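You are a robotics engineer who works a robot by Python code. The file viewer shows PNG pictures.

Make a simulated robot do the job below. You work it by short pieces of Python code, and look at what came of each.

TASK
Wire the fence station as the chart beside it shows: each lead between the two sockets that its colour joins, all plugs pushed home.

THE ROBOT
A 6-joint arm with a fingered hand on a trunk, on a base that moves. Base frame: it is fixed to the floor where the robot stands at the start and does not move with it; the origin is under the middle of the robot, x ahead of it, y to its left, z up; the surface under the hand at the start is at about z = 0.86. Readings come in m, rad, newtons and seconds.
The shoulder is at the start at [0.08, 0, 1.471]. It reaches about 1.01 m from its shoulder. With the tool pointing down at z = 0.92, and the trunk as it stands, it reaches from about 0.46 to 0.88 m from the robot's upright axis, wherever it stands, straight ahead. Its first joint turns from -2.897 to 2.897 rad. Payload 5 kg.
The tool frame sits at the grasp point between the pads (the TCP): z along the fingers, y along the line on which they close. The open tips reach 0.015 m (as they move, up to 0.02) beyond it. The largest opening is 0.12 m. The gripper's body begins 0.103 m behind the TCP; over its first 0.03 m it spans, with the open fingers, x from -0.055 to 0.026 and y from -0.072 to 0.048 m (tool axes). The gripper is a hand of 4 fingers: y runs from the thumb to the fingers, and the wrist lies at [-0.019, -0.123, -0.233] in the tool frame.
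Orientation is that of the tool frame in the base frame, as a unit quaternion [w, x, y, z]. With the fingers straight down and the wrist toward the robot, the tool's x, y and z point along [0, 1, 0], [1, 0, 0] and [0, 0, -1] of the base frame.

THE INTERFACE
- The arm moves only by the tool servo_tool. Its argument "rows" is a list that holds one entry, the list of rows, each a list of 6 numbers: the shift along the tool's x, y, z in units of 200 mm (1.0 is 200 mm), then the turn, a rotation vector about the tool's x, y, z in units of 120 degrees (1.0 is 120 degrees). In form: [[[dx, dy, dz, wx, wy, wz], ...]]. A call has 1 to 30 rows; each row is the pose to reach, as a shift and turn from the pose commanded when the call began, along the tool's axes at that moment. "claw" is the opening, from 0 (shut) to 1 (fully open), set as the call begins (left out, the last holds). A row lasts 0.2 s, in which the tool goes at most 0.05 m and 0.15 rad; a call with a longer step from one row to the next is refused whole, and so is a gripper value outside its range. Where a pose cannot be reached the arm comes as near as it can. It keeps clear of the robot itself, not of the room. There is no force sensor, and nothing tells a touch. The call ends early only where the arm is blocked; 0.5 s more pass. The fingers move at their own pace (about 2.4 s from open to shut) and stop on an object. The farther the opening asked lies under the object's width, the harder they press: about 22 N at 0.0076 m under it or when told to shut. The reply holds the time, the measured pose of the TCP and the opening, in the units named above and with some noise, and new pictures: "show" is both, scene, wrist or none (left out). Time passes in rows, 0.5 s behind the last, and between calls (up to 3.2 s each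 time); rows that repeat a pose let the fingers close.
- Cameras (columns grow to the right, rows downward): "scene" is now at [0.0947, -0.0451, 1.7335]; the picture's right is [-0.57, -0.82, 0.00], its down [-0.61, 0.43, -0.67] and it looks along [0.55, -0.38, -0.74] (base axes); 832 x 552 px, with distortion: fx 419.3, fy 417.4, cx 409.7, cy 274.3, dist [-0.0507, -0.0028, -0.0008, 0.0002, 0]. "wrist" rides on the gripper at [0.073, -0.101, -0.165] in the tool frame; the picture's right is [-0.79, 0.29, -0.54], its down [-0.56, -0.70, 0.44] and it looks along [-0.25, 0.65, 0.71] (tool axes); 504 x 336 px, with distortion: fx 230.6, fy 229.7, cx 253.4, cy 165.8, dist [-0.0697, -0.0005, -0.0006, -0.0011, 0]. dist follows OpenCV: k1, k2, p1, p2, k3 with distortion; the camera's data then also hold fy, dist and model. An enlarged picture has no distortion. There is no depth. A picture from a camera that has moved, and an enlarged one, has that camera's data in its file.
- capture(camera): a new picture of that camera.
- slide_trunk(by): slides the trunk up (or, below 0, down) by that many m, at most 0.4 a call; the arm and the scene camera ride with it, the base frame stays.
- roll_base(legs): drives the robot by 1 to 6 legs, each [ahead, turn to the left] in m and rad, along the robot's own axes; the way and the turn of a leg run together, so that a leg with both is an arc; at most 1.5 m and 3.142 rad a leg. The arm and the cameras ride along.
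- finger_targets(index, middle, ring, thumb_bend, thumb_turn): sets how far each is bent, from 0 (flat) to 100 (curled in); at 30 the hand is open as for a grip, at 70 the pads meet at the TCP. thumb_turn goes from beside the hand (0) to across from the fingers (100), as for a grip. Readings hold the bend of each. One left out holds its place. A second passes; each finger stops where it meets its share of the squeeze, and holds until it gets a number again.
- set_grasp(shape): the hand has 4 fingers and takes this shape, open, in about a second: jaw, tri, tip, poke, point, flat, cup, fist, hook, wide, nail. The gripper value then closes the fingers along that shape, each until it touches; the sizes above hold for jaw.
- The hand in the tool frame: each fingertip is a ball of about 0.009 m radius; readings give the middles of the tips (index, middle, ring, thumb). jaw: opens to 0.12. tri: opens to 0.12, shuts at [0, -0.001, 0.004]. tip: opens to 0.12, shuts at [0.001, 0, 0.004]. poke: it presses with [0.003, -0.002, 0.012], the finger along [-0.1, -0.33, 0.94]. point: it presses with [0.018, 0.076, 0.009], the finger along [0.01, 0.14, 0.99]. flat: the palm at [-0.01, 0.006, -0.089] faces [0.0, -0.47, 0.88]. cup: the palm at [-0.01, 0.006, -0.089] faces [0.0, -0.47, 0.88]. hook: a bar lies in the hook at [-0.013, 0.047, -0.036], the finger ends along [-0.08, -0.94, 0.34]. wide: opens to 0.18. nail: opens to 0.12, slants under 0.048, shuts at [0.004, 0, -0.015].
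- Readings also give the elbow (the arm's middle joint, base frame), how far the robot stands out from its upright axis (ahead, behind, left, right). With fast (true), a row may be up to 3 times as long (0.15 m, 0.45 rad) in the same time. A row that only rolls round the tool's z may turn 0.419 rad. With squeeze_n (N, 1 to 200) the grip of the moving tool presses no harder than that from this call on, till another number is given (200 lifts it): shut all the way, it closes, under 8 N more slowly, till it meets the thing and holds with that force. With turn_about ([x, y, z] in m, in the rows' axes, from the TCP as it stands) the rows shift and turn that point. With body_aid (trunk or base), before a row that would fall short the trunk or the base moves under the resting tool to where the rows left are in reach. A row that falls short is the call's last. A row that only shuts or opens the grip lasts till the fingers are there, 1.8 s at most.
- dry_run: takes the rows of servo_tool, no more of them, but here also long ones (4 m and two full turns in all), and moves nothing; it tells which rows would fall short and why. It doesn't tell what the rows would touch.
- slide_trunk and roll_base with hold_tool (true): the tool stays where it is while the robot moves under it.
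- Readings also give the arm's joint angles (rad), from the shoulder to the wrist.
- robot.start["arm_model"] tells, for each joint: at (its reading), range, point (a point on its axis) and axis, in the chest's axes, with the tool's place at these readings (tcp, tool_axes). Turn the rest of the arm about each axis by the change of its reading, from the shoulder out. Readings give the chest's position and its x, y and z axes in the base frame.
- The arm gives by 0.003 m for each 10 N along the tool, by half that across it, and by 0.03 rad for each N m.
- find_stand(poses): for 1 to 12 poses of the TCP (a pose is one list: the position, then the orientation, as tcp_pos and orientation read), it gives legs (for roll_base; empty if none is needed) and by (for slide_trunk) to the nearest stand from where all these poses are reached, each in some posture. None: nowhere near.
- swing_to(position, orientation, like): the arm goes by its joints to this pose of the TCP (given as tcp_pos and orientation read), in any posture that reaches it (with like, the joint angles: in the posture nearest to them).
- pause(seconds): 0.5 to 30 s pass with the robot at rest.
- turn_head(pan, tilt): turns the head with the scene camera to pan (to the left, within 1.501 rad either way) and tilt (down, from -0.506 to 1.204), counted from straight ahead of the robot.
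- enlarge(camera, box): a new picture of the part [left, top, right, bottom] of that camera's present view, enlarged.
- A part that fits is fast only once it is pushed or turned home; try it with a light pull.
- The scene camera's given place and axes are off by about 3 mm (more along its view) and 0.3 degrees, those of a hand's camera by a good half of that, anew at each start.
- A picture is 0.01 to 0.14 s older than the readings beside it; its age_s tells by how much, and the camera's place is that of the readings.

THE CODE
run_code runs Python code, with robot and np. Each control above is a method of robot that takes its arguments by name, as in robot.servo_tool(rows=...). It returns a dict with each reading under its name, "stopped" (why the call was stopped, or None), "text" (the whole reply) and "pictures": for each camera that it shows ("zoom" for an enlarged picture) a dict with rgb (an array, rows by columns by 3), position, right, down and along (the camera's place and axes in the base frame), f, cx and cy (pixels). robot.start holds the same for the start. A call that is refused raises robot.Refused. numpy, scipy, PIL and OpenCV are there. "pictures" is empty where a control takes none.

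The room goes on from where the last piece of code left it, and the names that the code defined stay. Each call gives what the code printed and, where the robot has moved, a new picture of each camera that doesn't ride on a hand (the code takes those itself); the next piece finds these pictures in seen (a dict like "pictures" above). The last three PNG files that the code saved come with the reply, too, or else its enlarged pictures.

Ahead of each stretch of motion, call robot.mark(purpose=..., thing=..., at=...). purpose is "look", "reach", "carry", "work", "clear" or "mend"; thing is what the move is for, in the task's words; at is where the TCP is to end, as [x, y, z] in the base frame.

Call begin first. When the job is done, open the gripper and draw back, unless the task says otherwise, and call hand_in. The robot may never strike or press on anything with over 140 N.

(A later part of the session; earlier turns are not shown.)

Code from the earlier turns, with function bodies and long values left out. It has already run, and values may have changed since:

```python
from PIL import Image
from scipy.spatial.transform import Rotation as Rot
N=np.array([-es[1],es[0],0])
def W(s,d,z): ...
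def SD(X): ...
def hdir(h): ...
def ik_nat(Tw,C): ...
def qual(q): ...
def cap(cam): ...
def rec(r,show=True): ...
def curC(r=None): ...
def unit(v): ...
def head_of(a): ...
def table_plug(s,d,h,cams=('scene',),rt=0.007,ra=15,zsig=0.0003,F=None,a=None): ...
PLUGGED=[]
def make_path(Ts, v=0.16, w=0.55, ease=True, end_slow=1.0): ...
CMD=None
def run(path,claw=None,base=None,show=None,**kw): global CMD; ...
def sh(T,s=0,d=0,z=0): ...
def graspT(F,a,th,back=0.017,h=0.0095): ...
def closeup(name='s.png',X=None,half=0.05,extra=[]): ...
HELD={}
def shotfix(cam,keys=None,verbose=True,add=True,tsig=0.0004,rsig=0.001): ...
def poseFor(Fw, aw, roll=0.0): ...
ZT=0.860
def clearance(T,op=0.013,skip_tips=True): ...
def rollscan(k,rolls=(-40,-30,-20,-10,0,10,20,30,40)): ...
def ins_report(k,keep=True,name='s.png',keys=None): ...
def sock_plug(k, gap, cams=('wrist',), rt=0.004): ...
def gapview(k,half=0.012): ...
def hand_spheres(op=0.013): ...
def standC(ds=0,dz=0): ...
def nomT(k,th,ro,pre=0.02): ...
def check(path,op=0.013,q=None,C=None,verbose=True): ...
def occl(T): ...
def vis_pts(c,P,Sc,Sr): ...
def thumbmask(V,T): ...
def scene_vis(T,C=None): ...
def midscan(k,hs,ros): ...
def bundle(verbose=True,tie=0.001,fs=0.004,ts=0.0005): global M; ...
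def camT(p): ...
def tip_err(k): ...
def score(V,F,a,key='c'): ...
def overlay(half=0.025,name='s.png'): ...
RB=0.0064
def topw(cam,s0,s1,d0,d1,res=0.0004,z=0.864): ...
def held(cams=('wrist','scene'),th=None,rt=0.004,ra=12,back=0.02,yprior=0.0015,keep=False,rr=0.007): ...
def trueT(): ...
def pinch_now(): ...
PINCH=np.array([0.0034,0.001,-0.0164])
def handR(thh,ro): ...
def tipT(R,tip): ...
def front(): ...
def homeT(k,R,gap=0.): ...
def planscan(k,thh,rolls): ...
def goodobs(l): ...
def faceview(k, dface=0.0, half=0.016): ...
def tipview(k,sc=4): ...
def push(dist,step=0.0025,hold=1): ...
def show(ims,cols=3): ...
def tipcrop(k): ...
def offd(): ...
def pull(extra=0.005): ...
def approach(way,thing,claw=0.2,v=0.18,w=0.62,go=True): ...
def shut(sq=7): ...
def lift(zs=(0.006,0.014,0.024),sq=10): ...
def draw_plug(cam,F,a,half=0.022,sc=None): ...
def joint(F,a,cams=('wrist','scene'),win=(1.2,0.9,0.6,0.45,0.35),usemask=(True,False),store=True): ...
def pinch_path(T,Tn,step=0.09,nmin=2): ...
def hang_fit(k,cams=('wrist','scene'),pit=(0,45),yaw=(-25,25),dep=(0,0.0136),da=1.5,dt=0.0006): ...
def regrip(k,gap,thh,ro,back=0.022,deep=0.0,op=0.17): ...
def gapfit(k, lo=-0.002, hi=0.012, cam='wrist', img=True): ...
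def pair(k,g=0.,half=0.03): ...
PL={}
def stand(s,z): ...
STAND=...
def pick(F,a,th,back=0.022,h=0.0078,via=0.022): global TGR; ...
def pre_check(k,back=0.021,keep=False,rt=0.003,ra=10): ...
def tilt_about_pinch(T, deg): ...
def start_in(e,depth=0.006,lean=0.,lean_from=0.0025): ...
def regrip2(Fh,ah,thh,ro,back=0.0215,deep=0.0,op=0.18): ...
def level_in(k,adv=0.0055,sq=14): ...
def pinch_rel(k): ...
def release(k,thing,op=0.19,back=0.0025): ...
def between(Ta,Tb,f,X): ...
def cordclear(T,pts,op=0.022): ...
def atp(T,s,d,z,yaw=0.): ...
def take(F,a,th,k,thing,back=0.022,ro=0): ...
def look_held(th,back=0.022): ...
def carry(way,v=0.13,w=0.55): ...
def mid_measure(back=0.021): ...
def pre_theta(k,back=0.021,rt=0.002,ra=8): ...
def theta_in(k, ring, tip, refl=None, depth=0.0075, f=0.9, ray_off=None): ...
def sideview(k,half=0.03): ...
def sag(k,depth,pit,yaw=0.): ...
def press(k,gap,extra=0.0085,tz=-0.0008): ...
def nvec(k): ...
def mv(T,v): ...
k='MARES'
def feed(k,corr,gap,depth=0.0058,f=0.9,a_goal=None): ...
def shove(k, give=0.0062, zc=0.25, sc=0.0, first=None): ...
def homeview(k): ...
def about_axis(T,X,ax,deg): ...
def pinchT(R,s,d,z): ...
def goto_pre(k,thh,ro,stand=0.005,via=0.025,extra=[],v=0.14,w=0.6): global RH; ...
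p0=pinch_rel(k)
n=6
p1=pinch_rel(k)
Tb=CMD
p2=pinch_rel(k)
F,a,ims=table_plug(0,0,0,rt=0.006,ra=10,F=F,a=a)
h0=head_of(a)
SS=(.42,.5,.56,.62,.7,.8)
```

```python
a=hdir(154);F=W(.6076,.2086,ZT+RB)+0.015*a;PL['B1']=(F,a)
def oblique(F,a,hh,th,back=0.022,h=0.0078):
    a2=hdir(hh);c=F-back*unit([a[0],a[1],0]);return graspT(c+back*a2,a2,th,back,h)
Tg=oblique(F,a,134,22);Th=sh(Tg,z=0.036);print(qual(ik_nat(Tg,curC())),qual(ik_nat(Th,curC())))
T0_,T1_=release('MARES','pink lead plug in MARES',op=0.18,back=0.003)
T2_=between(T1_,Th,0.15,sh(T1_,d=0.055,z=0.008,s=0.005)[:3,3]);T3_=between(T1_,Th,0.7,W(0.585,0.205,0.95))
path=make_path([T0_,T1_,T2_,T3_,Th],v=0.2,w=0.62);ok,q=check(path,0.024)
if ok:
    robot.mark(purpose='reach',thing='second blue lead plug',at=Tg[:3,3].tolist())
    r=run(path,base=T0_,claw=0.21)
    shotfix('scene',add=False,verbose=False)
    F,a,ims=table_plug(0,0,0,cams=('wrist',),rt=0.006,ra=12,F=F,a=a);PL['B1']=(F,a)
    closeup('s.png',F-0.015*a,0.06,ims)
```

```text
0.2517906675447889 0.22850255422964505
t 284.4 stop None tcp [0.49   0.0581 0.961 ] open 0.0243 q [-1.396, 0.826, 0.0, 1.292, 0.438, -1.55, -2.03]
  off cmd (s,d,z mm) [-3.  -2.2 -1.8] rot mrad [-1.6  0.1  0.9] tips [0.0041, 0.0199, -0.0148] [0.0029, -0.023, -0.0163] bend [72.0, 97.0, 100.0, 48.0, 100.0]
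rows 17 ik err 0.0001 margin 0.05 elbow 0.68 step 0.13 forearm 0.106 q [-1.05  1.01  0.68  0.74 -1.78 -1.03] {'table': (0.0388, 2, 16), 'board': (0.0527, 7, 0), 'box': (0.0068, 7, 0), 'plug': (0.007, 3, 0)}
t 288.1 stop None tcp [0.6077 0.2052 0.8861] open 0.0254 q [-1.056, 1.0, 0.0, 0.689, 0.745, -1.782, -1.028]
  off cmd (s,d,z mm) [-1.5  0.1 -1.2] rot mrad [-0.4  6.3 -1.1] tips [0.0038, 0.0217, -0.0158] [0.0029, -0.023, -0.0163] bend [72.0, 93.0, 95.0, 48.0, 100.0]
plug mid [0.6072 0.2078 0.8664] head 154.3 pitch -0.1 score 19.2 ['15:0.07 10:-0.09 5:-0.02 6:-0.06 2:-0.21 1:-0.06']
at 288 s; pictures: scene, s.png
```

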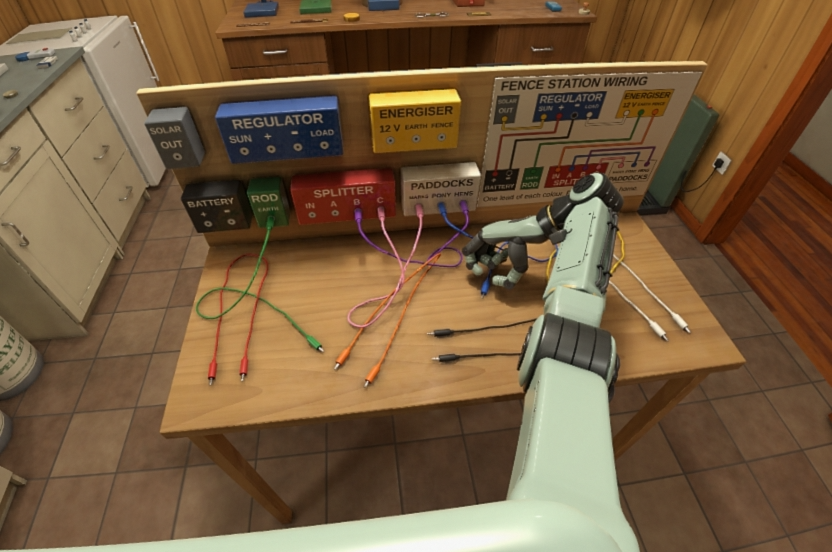

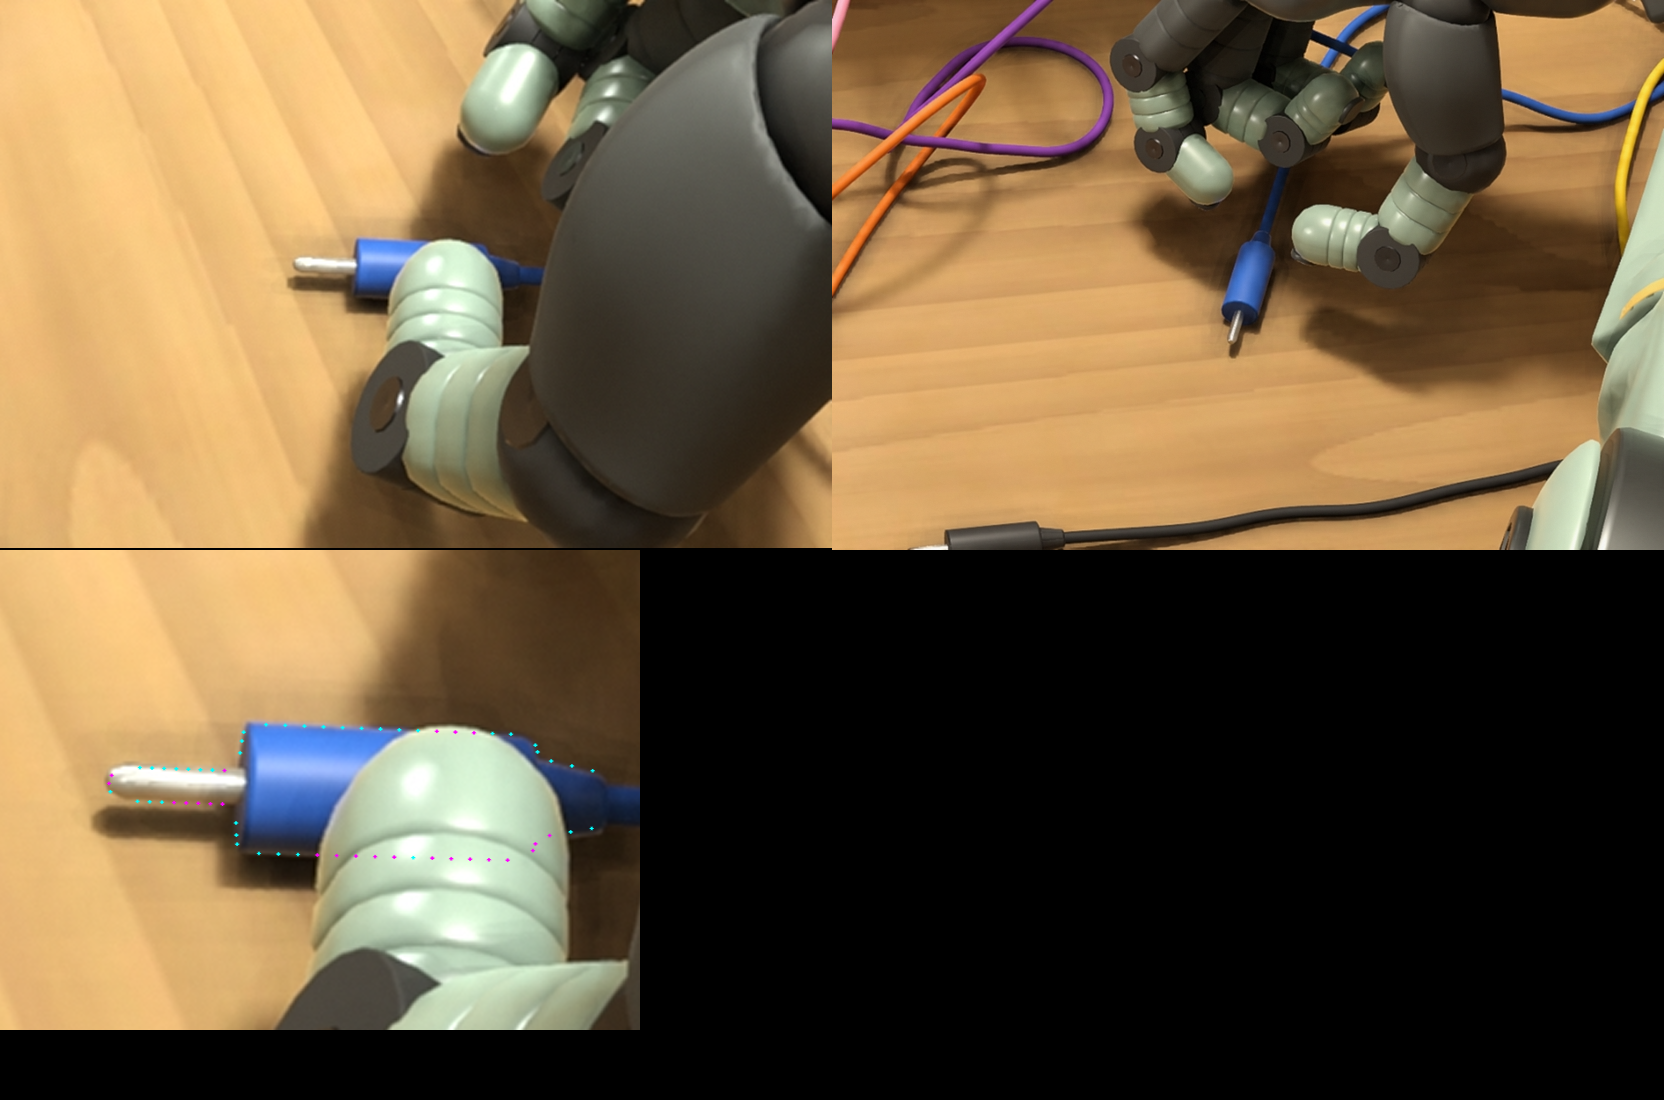

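```python
def take2(Tg,k,thing,ro=0,th=24):
    T=trueT();path=make_path([T,Tg],v=0.09,end_slow=1.3);ok,q=check(path,0.024)
    if not ok: print('NOT REACHABLE');return False
    run(path,base=T);T=trueT();print(' pinch height %.1f'%((SD(T[:3,:3]@PINCH+T[:3,3])[2]-ZT)*1e3))
    shut(7);w=pinch_now()[2];print(' tips apart %.1f'%(w*1e3))
    if not 0.0255<w<0.0305: closeup('s.png',None,0.045);return False
    robot.mark(purpose='carry',thing=thing,at=nomT(k,th,ro)[:3,3].tolist())
    lift((0.006,0.014,0.024));return True
k='A'
if take2(oblique(F,a,135,23,0.0205),k,'blue lead plug to A',ro=-20):
    F,a=look_held(23)
```

```text
rows 4 ik err 0.0001 margin 0.24 elbow 0.48 step 0.09 forearm 0.128 q [-1.06  1.05  0.48  0.73 -1.68 -1.14] {'table': (0.0028, 2, 3), 'board': (0.1115, 9, 3), 'box': (0.0702, 9, 0), 'plug': (0.0543, 10, 0)}
t 289.3 stop None tcp [0.6082 0.2058 0.8545] open 0.0255 q [-1.059, 1.04, 0.0, 0.513, 0.73, -1.691, -1.129]
  off cmd (s,d,z mm) [ 0.3 -0.1  3.1] rot mrad [-0.3 -8.7 -0.1] tips [0.0038, 0.0217, -0.0158] [0.0026, -0.0226, -0.0166] bend [72.0, 93.0, 95.0, 48.0, 100.0]
 pinch height 11.2
t 290.6 stop None tcp [0.6083 0.2053 0.8541] open 0.0084 q [-1.059, 1.038, 0.0, 0.517, 0.73, -1.693, -1.127]
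  tips [0.0043, 0.0105, -0.015] [0.0029, -0.0169, -0.017] bend [75.0, 95.0, 96.0, 48.0, 100.0]
 tips apart 27.5
t 291.7 stop None tcp [0.6081 0.2053 0.8773] open 0.0042 q [-1.058, 1.018, 0.0, 0.625, 0.74, -1.759, -1.066]
  off cmd (s,d,z mm) [ 0.2 -0.6  1.9] rot mrad [ -1.2 -10.5  -0.2] tips [0.005, 0.0085, -0.0133] [0.0027, -0.0153, -0.016] bend [75.0, 99.0, 100.0, 48.0, 100.0]
 held tip [34.3 -5.   2.2] a [ 0.897 -0.143  0.419] theta 25.0 front 21.5 off axis [-1.   0.5  2.2] a.y -0.009 tips 24.1 ['16:-0.03 16:-0.13 6:-0.01 6:-0.01 2:0.02 1:0.19']
at 292 s; pictures: scene, v060.png
```

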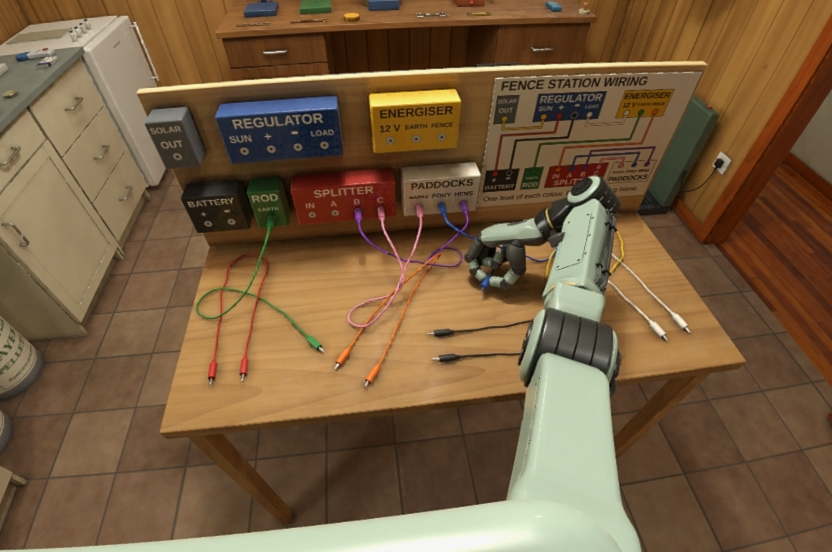

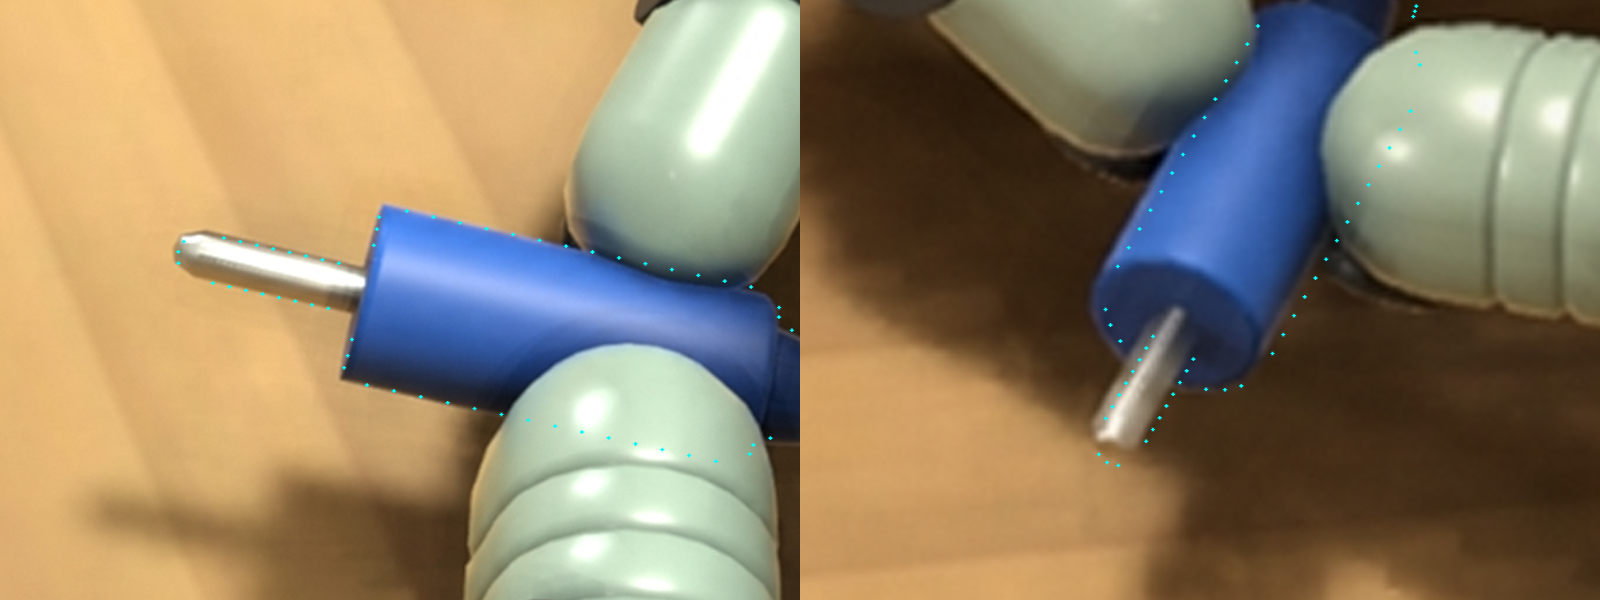

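```python
F,a,ims=joint(F,a,usemask=(True,False))
planscan(k,24,(-28,-24,-20,-16));planscan(k,21,(-28,-24,-20,-16))
shotfix('scene',add=False,verbose=False)
Image.fromarray(topw('scene',0.0,0.62,0.03,0.45,0.0005)).save('top.png')
for nm,(s,d,h) in dict(O1=(.315,.355,145),O2=(.365,.385,148),G2=(.257,.298,-135),R1=(.075,.342,-177),R2=(.131,.340,180)).items():
    F_,a_,ims=table_plug(s,d,h,rt=0.012,ra=18);PL[nm]=(F_,a_)
```

```text
held tip [33.8 -4.6  2.1] a [ 0.931 -0.196  0.307] theta 18.2 front 20.2 off axis [-1.6  2.4  6.3] ['19:0.03 13:-0.05 6:0.03 6:0.08 2:0.03 0:0.00', '13:0.09 12:0.03 1:0.22 2:-0.17 0:0.00 1:-0.13']
24 -28 cam [0.127 0.054 1.08 ] {'board': (0.035, 18), 'box': (0.0108, 11), 'plug': (0.0201, 2)} ik -1.00 -1.00
24 -24 cam [0.135 0.054 1.093] {'board': (0.035, 18), 'box': (-0.0012, 18), 'plug': (0.0175, 2)} ik -1.00 -1.00
24 -20 cam [0.144 0.054 1.105] {'board': (0.035, 18), 'box': (-0.0108, 18), 'plug': (0.015, 2)} ik -1.00 -0.01
24 -16 cam [0.154 0.054 1.116] {'board': (0.035, 18), 'box': (-0.011, 18), 'plug': (0.0125, 2)} ik -1.00 0.19
21 -28 cam [0.129 0.045 1.081] {'board': (0.0256, 18), 'box': (0.0099, 11), 'plug': (0.0202, 2)} ik -1.00 -1.00
21 -24 cam [0.137 0.045 1.093] {'board': (0.0256, 18), 'box': (-0.0025, 18), 'plug': (0.0176, 2)} ik -1.00 -1.00
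21 -20 cam [0.146 0.045 1.105] {'board': (0.0256, 18), 'box': (-0.0143, 18), 'plug': (0.0151, 2)} ik -1.00 -1.00
21 -16 cam [0.156 0.045 1.116] {'board': (0.0256, 18), 'box': (-0.015, 18), 'plug': (0.0125, 2)} ik -1.00 -0.03
plug mid [0.3101 0.3428 0.8663] head 146.3 pitch -0.3 score 11.9 ['19:-0.15 14:-0.06 2:0.15 4:-0.01 0:0.00 1:0.30']
plug mid [0.3609 0.3801 0.8664] head 144.6 pitch 0.6 score 26.1 ['27:0.10 14:0.07 5:0.15 6:-0.05 4:-0.12 2:-0.16']
plug mid [0.2565 0.3004 0.8664] head -140.7 pitch 0.8 score 27.0 ['27:-0.00 16:0.06 6:0.20 6:-0.01 4:-0.07 0:0.00']
plug mid [0.0744 0.3387 0.8663] head -176.8 pitch 0.7 score 26.2 ['28:-0.05 16:0.08 6:0.05 6:-0.02 3:-0.25 2:0.01']
plug mid [0.1307 0.3371 0.8663] head -178.5 pitch 0.7 score 27.0 ['28:-0.10 16:0.04 6:0.06 6:-0.04 3:-0.23 2:-0.01']
at 292 s; pictures: top.png
```

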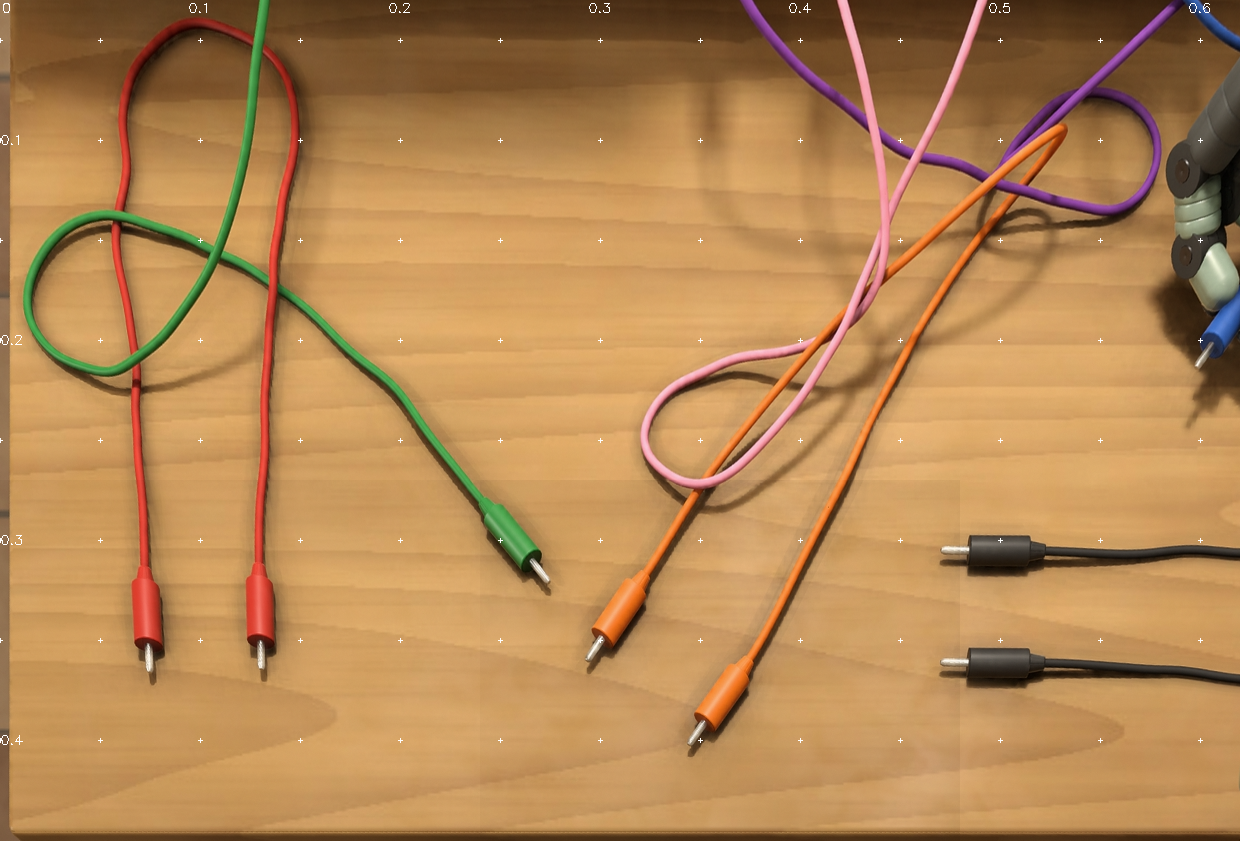

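```python
HELD.update(F=np.array([0.0216,-0.0027,-0.0031]),a=unit([0.91,-0.16,0.385]))
SH0=SD(curC()[:3,:3]@[0.08,0,0]+curC()[:3,3]);SS=(.2,.24,.28,.32,.36)
poses={'A':homeT('A',handR(23,-28),0.006),'Ash':nomT('A',26,-22,0.03),'IN':nomT('IN',24,-24,0.025),'FENCE':nomT('FENCE',24,0,0.025),'EARTHp':nomT('EARTH',151,-22,0.03),'EARTHp0':nomT('EARTH',151,0,0.03)}
for nm in('O1','O2'):
    for hh in(145,130): poses[nm+str(hh)]=oblique(*PL[nm],hh,24)
poses['G2']=graspT(*PL['G2'],151,0.023,0.0078);poses['G2ob']=oblique(*PL['G2'],-126,151)
for z in(1.33,1.37,1.41):
    print('z',z,'   ',' '.join('%5.2f'%s for s in SS))
    for nm,T in poses.items(): print('%-9s'%nm,' '.join('%5.2f'%qual(ik_nat(T,stand(s,z))) for s in SS))
```

```text
z 1.33      0.20  0.24  0.28  0.32  0.36
A          0.46  0.38  0.27  0.01 -1.00
Ash        0.58  0.54  0.50  0.46  0.43
IN         0.52  0.48  0.45  0.34  0.08
FENCE      0.45  0.39  0.35  0.30  0.27
EARTHp     0.24  0.28  0.23  0.20  0.18
EARTHp0   -1.00 -1.00  0.21  0.28  0.26
O1145     -1.00  0.00  0.03  0.06  0.10
O1130      0.09  0.11  0.14  0.18  0.22
O2145     -1.00 -1.00 -1.00 -1.00  0.00
O2130      0.01  0.03  0.05  0.09  0.12
G2         0.12  0.08  0.04  0.01 -1.00
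G2ob       0.26  0.22  0.18  0.14  0.11
z 1.37      0.20  0.24  0.28  0.32  0.36
A          0.28  0.17 -1.00 -1.00 -1.00
Ash        0.63  0.59  0.55  0.48  0.36
IN         0.52  0.44  0.32  0.10 -1.00
FENCE      0.51  0.45  0.40  0.36  0.32
EARTHp     0.25  0.32  0.28  0.25  0.23
EARTHp0   -1.00 -1.00  0.19  0.32  0.30
O1145      0.06  0.08  0.10  0.14  0.18
O1130      0.16  0.19  0.22  0.26  0.30
O2145     -1.00 -1.00  0.01  0.04  0.08
O2130      0.08  0.10  0.13  0.16  0.20
G2         0.19  0.15  0.11  0.08  0.06
G2ob       0.34  0.29  0.25  0.21  0.18
z 1.41      0.20  0.24  0.28  0.32  0.36
A         -1.00 -1.00 -1.00 -1.00 -1.00
Ash        0.54  0.49  0.42  0.30  0.08
IN         0.35  0.23 -0.09 -1.00 -1.00
FENCE      0.57  0.51  0.46  0.42  0.38
EARTHp     0.22  0.38  0.33  0.31  0.29
EARTHp0   -1.00 -1.00  0.13  0.37  0.35
O1145      0.15  0.16  0.19  0.22  0.26
O1130      0.25  0.27  0.30  0.34  0.38
O2145      0.07  0.08  0.09  0.12  0.16
O2130      0.16  0.18  0.21  0.24  0.28
G2         0.27  0.23  0.19  0.16  0.14
G2ob       0.41  0.37  0.33  0.29  0.26
at 292 s; pictures: none, as the robot has not moved
```

```python
E1=poseFor(W(0.575,0.215,0.925),hdir(98),0)
if carry([E1]):
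    r=rec(robot.slide_trunk(by=0.075))
    r=rec(robot.roll_base(legs=[[-0.20,0.]]))
    STAND+=1;print(SD(curC()[:3,:3]@[0.08,0,0]+curC()[:3,3]))
    shotfix('scene',add=False)
    F,a=look_held(22);SCAM=cap('scene')['position'];midscan(k,(60,50,40),(-10,0,15))
```

```text
rows 11 ik err 0.0000 margin 0.23 elbow 0.67 step 0.14 forearm 0.100 q [-1.06  0.61  1.55  0.6  -1.65 -0.15] {'table': (0.0289, 2, 0), 'board': (0.1137, 9, 0), 'box': (0.0712, 9, 0), 'plug': (0.0557, 10, 0)}
t 294.3 stop None tcp [0.5904 0.2131 0.914 ] open 0.0031 q [-1.061, 0.609, 0.0, 1.538, 0.606, -1.653, -0.155]
  off cmd (s,d,z mm) [-3.4  0.4  0.3] rot mrad [ 1.8  7.  -7.5] tips [0.005, 0.0085, -0.0133] [0.0022, -0.0161, -0.0157] bend [75.0, 100.0, 100.0, 48.0, 100.0]
t 295.7 stop None tcp [0.5921 0.2099 0.9866] open 0.0032 q [-1.063, 0.609, 0.0, 1.534, 0.606, -1.651, -0.157]
t 297.8 stop None tcp [0.3893 0.2109 0.9897] open 0.0032 q [-1.065, 0.607, 0.0, 1.541, 0.597, -1.651, -0.147]
[0.2193 0.8334 1.3544]
 fix scene ['OUT', 'SUN', 'R+', 'R-', 'LOAD', 'B+', 'B-', 'IN', 'A', '12V', 'EARTH', 'FENCE'] [-0.14 -0.06 -0.03  0.21 -0.13  0.13] rms 0.05
 held tip [34.5 -5.3  2.2] a [ 0.913 -0.157  0.376] theta 22.4 front 21.2 off axis [-1.4  0.7  3.7] a.y 0.017 tips 25.5 ['17:-0.02 16:-0.07 5:-0.01 6:-0.06 2:-0.02 3:0.15']
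60 ro-10: -0.005 n0 ang13 ik0.81 | ro0: 0.005 n3 ang18 ik0.63 | ro15: 0.006 n3 ang31 ik0.42 |
50 ro-10: -0.033 n0 ang20 ik0.78 | ro0: -0.024 n0 ang23 ik0.61 | ro15: -0.000 n1 ang33 ik0.41 |
40 ro-10: -0.033 n0 ang27 ik0.73 | ro0: -0.044 n0 ang28 ik0.58 | ro15: -0.008 n0 ang35 ik0.40 |
at 298 s; pictures: scene, v061.png
```

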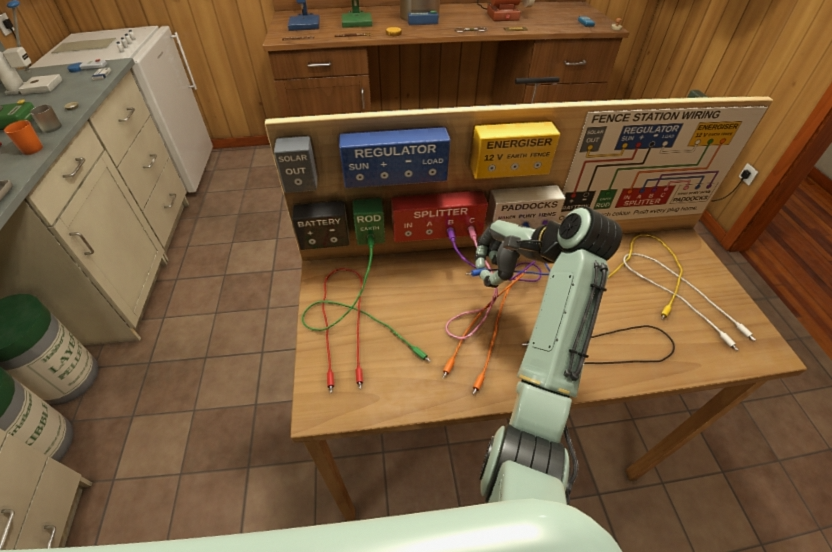

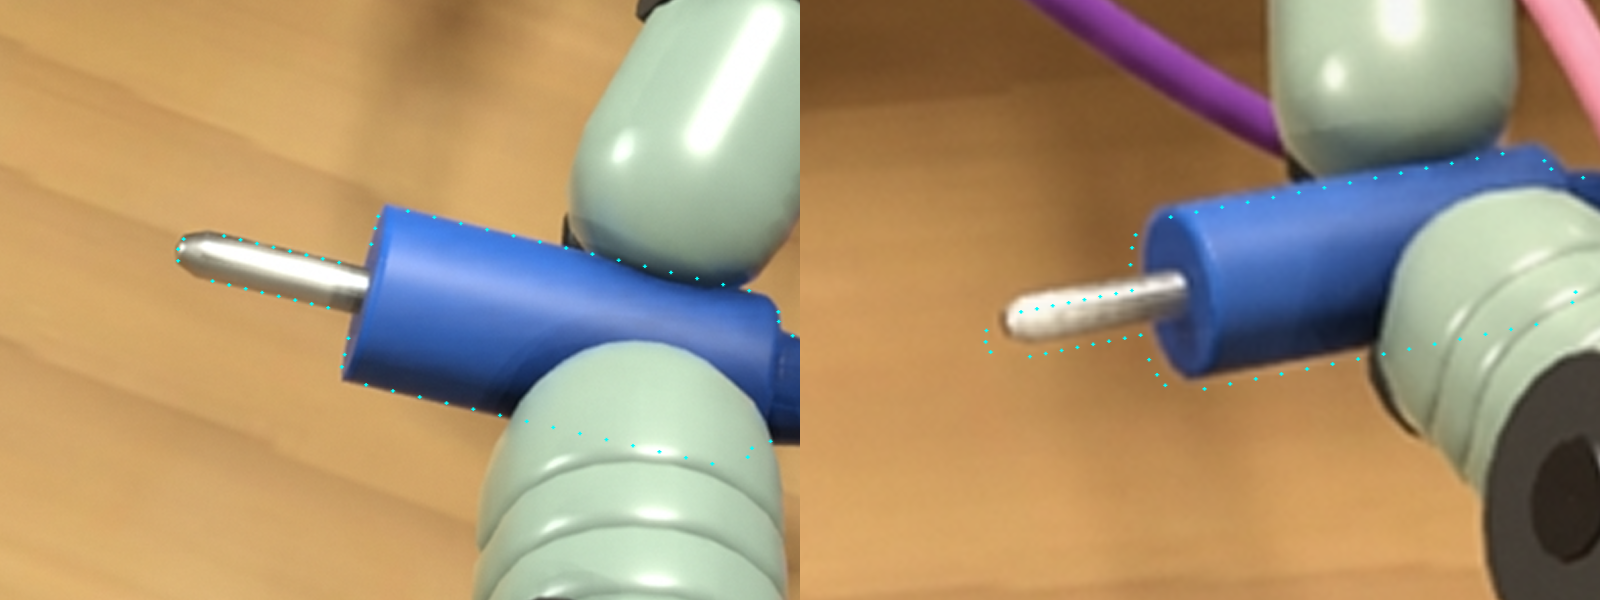

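```python
Tm=poseFor(W(0.318,0.128,0.978),hdir(56),10);print(scene_vis(Tm),clearance(Tm,0.008))
if carry([Tm]): F,a=mid_measure()
planscan(k,22,(-30,-27,-24))
```

```text
(np.float64(0.0048495655415160665), 2, np.float64(27.22697327562542), np.float64(0.44593753744386766)) {'table': (0.1132, 2), 'board': (0.0888, 3), 'box': (0.0428, 3), 'plug': (0.0204, 2)}
rows 10 ik err 0.0001 margin 0.36 elbow 1.51 step 0.12 forearm 0.152 q [-1.35  0.62  1.51  0.01 -1.56  0.68] {'table': (0.1132, 2, 9), 'board': (0.0888, 3, 9), 'box': (0.0428, 3, 9), 'plug': (0.0204, 2, 9)}
t 300.0 stop None tcp [0.336  0.1382 0.9673] open 0.0036 q [-1.344, 0.63, 0.0, 1.503, 0.014, -1.557, 0.674]
  off cmd (s,d,z mm) [ 2.8 -2.3  0.2] rot mrad [ 2.7  1.1 -3.6] tips [0.0048, 0.0089, -0.0139] [0.0036, -0.0157, -0.0161] bend [75.0, 100.0, 100.0, 48.0, 100.0]
 held tip [34.4 -4.3  3.1] a [ 0.909 -0.135  0.394] theta 23.5 front 21.5 off axis [-1.7  0.8  4.3] a.y -0.055 tips 24.7 ['11:0.05 16:-0.08 5:-0.04 6:-0.00 2:-0.03 3:-0.06']
 held tip [35.  -5.5  1. ] a [ 0.917 -0.148  0.371] theta 22.0 front 21.3 off axis [-1.2  0.1  3.1] ['11:-0.01 16:-0.09 6:-0.12 6:-0.04 0:0.00 3:0.02', '4:0.09 13:0.19 0:0.00 5:0.00 0:0.00 3:0.23']
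22 -30 cam [0.127 0.054 1.072] {'board': (0.0349, 18), 'box': (0.0134, 11), 'plug': (0.0173, 2)} ik 0.27 0.41
22 -27 cam [0.133 0.054 1.081] {'board': (0.0349, 18), 'box': (0.0103, 18), 'plug': (0.0153, 2)} ik 0.34 0.46
22 -24 cam [0.139 0.054 1.091] {'board': (0.0349, 18), 'box': (0.001, 18), 'plug': (0.0133, 2)} ik 0.40 0.46
at 302 s; pictures: scene, v062.png
```

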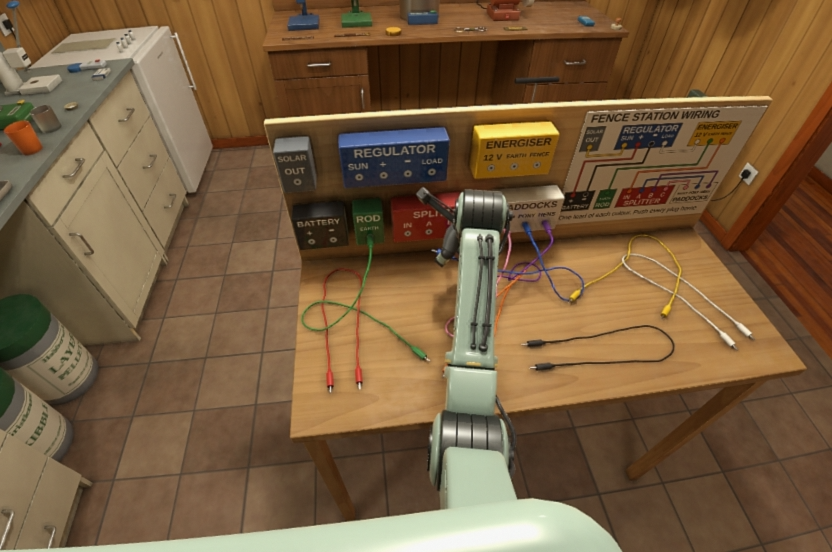

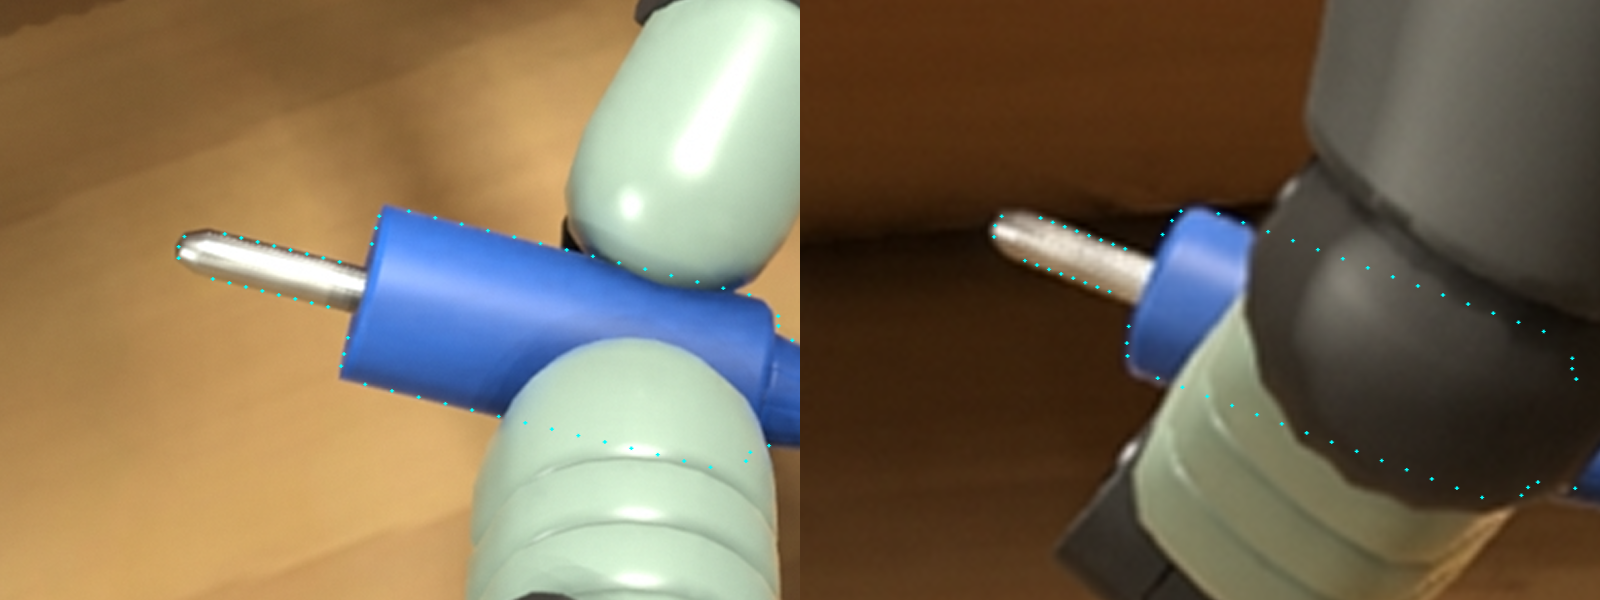

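```python
def bias_held(dy=0.0,dth=0.0):
    c=HELD['F']-0.021*HELD['a'];a_=Rot.from_rotvec([0,-np.radians(dth),0]).apply(HELD['a']);a_=unit(a_+[0,dy,0]);HELD.update(F=c+0.021*a_,a=a_)
bias_held(0.05,-1.5)
E=poseFor(W(0.311,0.103,0.975),hdir(22),-14)
ok=goto_pre(k,21,-27,stand=0.006,via=0.02,extra=[E])
e=pre_theta(k)
```

```text
rows 14 ik err 0.0001 margin 0.46 elbow 0.82 step 0.14 forearm 0.132 q [-1.75  0.82  0.82 -1.18 -1.53  1.89] {'table': (0.0917, 11, 11), 'board': (0.0508, 18, 13), 'box': (0.0175, 18, 13), 'plug': (0.0191, 2, 13)}
t 304.7 stop None tcp [0.3204 0.0896 0.9597] open 0.0041 q [-1.744, 0.812, 0.0, 0.831, -1.173, -1.525, 1.876]
  off cmd (s,d,z mm) [3.4 0.2 0.3] rot mrad [ 2.8  1.9 -1.9] tips [0.0048, 0.0089, -0.0139] [0.0036, -0.0157, -0.0161] bend [75.0, 99.0, 100.0, 48.0, 100.0]
 fix wrist [] [0. 0. 0. 0. 0. 0.] rms 0.00
 held tip [34.7 -4.6  1.5] a [ 0.918 -0.113  0.381] theta 22.6 front 21.2 off axis [-1.4 -0.2  3.2] a.y -0.034 tips 24.7 ['14:-0.02 15:-0.01 5:-0.03 6:-0.04 1:-0.21 1:0.01']
 tip - socket (s,d,z) mm [-0.4   4.81 -2.53] axis: right -0.2 up -1.7 deg
 tipview: 25 px/mm; graze 5.5 deg; n [0.55 0.84] ray [ 0.83 -0.55]
at 305 s; pictures: scene, v063.png
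```

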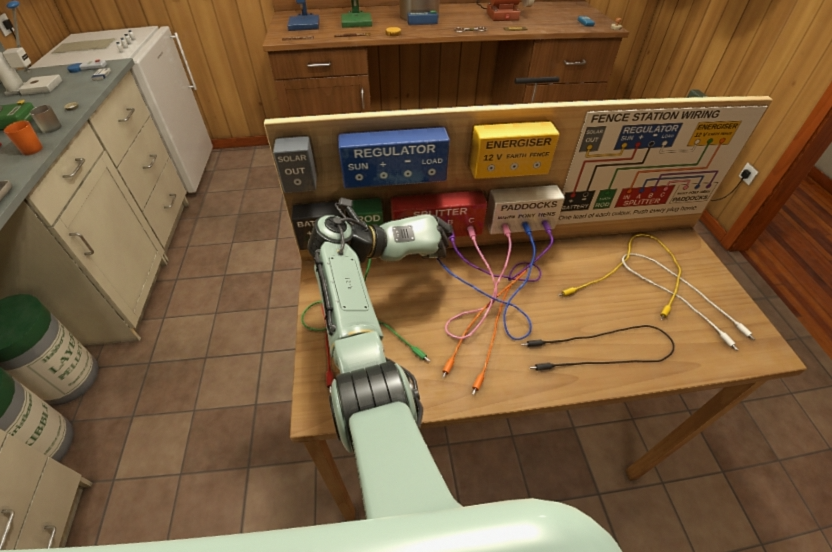

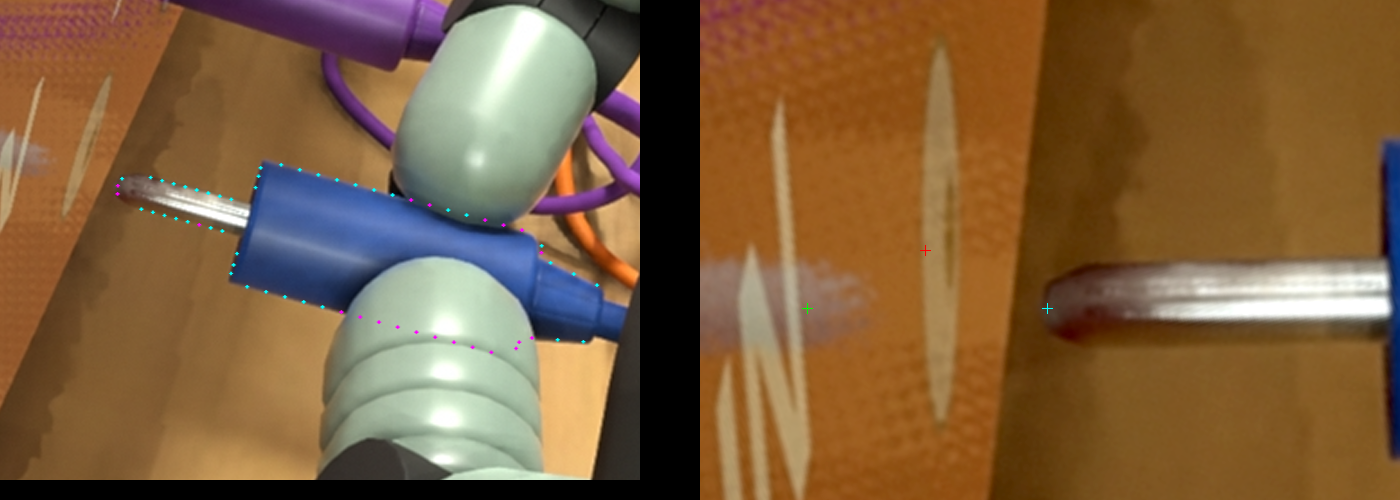

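```python
theta_in(k,(940,233),(1042,305),ray_off=0.0014,depth=0.002)
print(pinch_now());show([sideview(k)],1)
```

```text
lateral -2.88 along ray 1.40 gap 3.95
rows 4 ik err 0.0001 margin 0.48 elbow 0.79 step 0.02 forearm 0.157 q [-1.75  0.83  0.79 -1.18 -1.52  1.93] {'table': (0.093, 11, 0), 'board': (0.0473, 18, 3), 'box': (0.0132, 18, 3), 'plug': (0.0188, 2, 3)}
t 305.9 stop None tcp [0.3191 0.0822 0.9617] open 0.0041 q [-1.745, 0.822, 0.0, 0.806, -1.183, -1.508, 1.918]
  off cmd (s,d,z mm) [ 1.7 -1.   0. ] rot mrad [ 5.   5.1 -3.9] tips [0.0048, 0.0089, -0.0139] [0.0036, -0.0157, -0.0161] bend [75.0, 99.0, 100.0, 48.0, 100.0]
(array([ 0.0042, -0.0004, -0.015 ]), array([0.0485, 0.9949, 0.089 ]), np.float64(0.02472731283419207))
at 306 s; pictures: scene, v064.png
```

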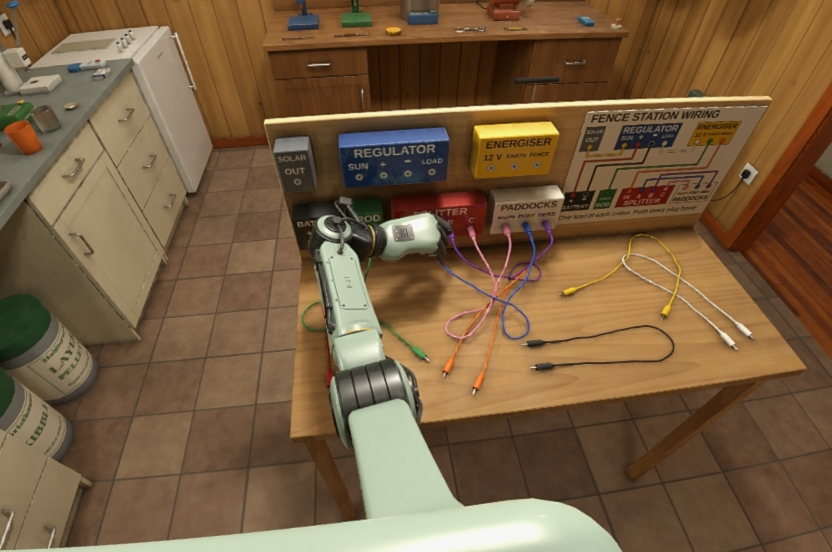

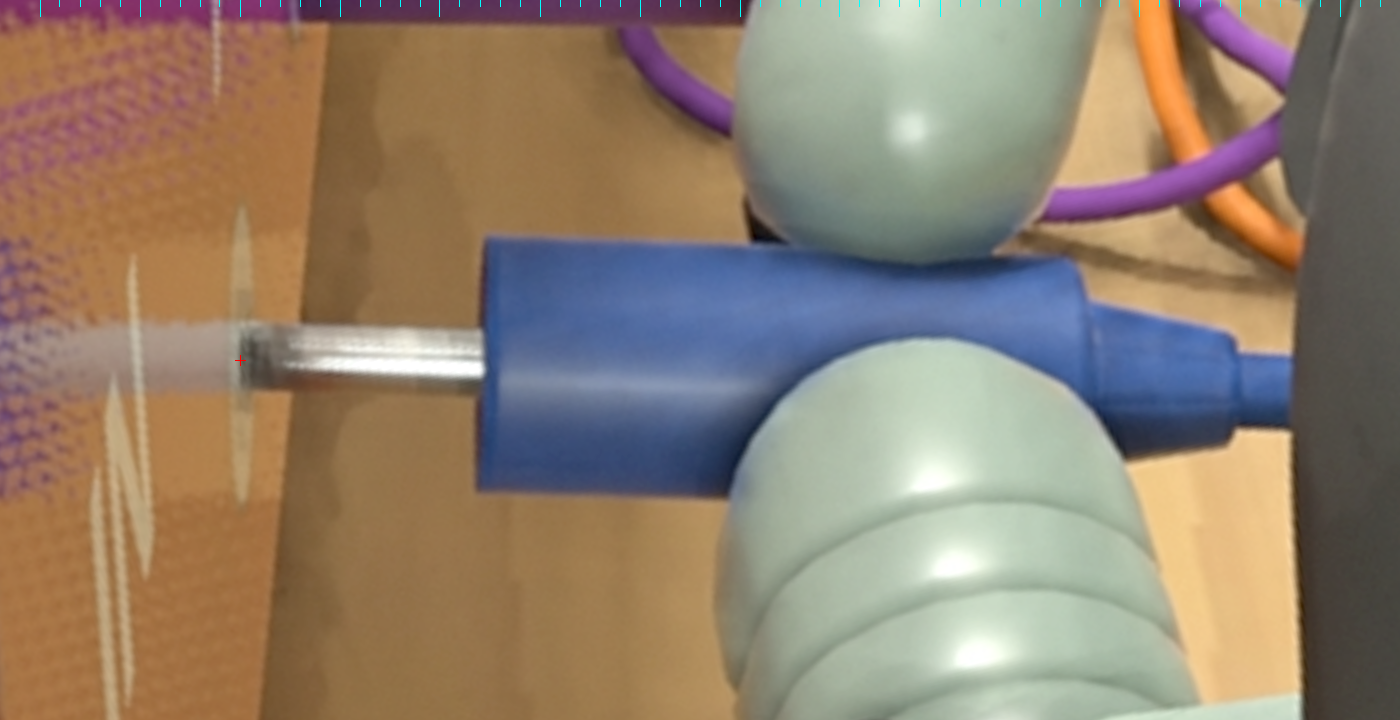

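```python
def feed_on(k,D=0.0058,dn=0.0,wb=0.2,sq=16):
    Tb=CMD;w_=unit(Tb[:3,2]-N*(Tb[:3,2]@N));n_,_=nvec(k)
    return run([mv(Tb,n_*dn*0.5)]+[mv(sh(Tb,d=-x),w_*wb*max(x-0.001,0)+n_*dn) for x in np.linspace(0,D,5)[1:]],base=CMD,claw=0.0,squeeze_n=sq)
r=feed_on(k,0.006,dn=0.0008)
print(pinch_rel(k)*1e3,pinch_now());show([sideview(k)],1)
```

```text
t 307.5 stop None tcp [0.3197 0.0787 0.9609] open 0.0034 q [-1.744, 0.843, 0.0, 0.763, -1.185, -1.497, 1.936]
  off cmd (s,d,z mm) [ 1.4  1.4 -0.6] rot mrad [ 5.7  6.2 -7.6] tips [0.0052, 0.0083, -0.0143] [0.0012, -0.0152, -0.0157] bend [75.0, 100.0, 100.0, 48.0, 100.0]
[-1.8464 30.2567  4.6034] (array([ 0.0032, -0.0004, -0.015 ]), array([0.1675, 0.9841, 0.0586]), np.float64(0.02387907033366249))
at 308 s; pictures: scene, v065.png
```

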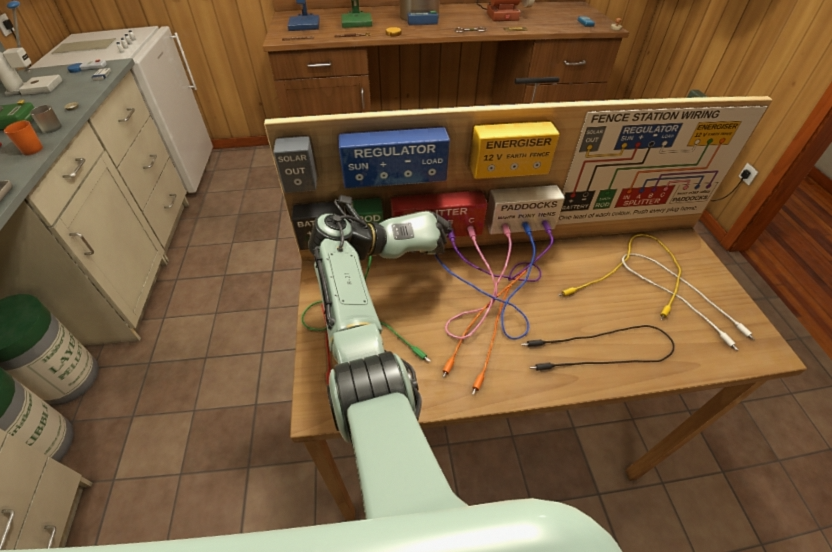

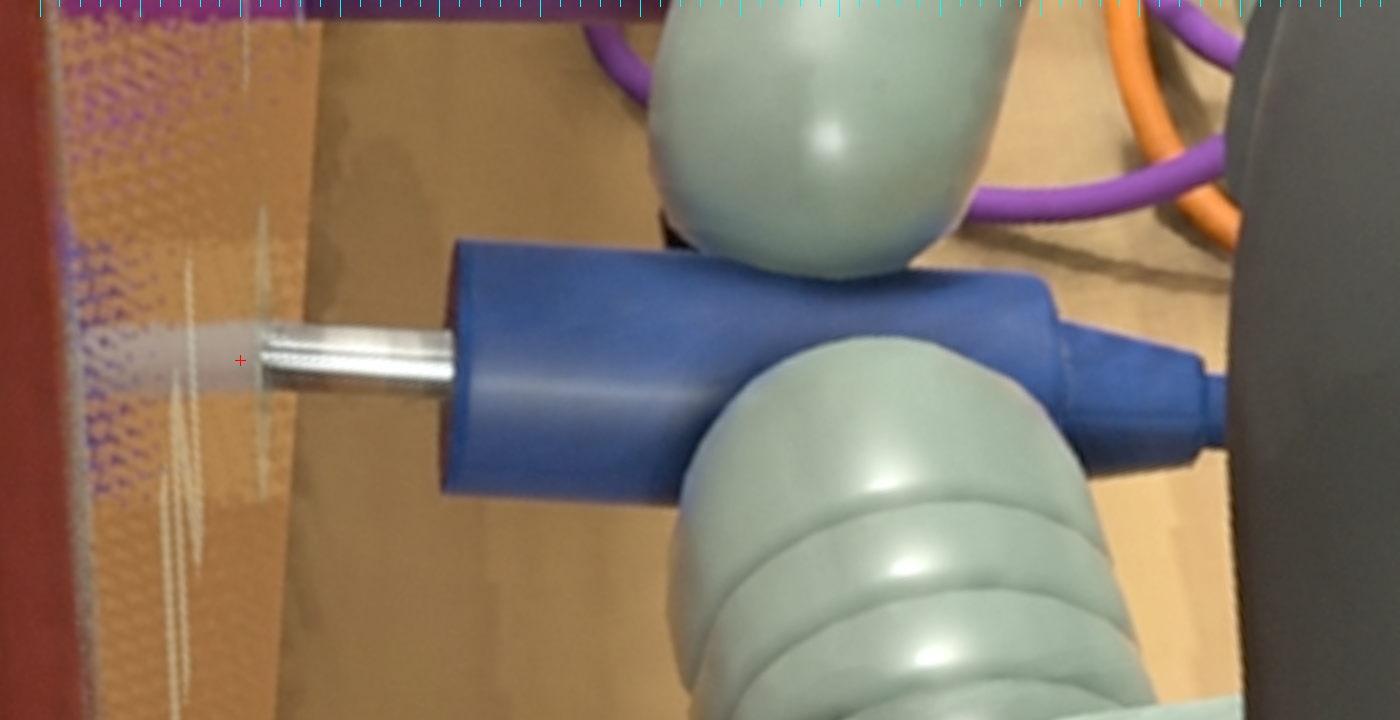

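```python
Fh,ah=sag(k,0.0041,3)
Tn=regrip2(Fh,ah,25,-25,back=0.0375,deep=-0.0018,op=0.16)
show([sideview(k)],1)
```

```text
rows 3 ik err 0.0000 margin 0.53 elbow 0.85 step 0.10 forearm 0.143 q [-1.73  0.7   1.04 -1.12 -1.44  1.76] {'table': (0.0852, 11, 2), 'board': (0.0549, 18, 0), 'box': (0.0197, 18, 0), 'plug': (0.0137, 2, 1)}
t 310.0 stop None tcp [0.3213 0.0935 0.9547] open 0.0199 q [-1.726, 0.693, 0.0, 1.059, -1.115, -1.442, 1.749]
  off cmd (s,d,z mm) [5.1 0.3 0.4] rot mrad [4.1 1.2 2.4] tips [0.0041, 0.019, -0.0136] [0.0027, -0.0204, -0.0157] bend [72.0, 93.0, 95.0, 48.0, 100.0]
 pinch [ 1.4 45.5 -0.9] goal [-0.7 47.  -0.8]
at 310 s; pictures: scene, v066.png
```

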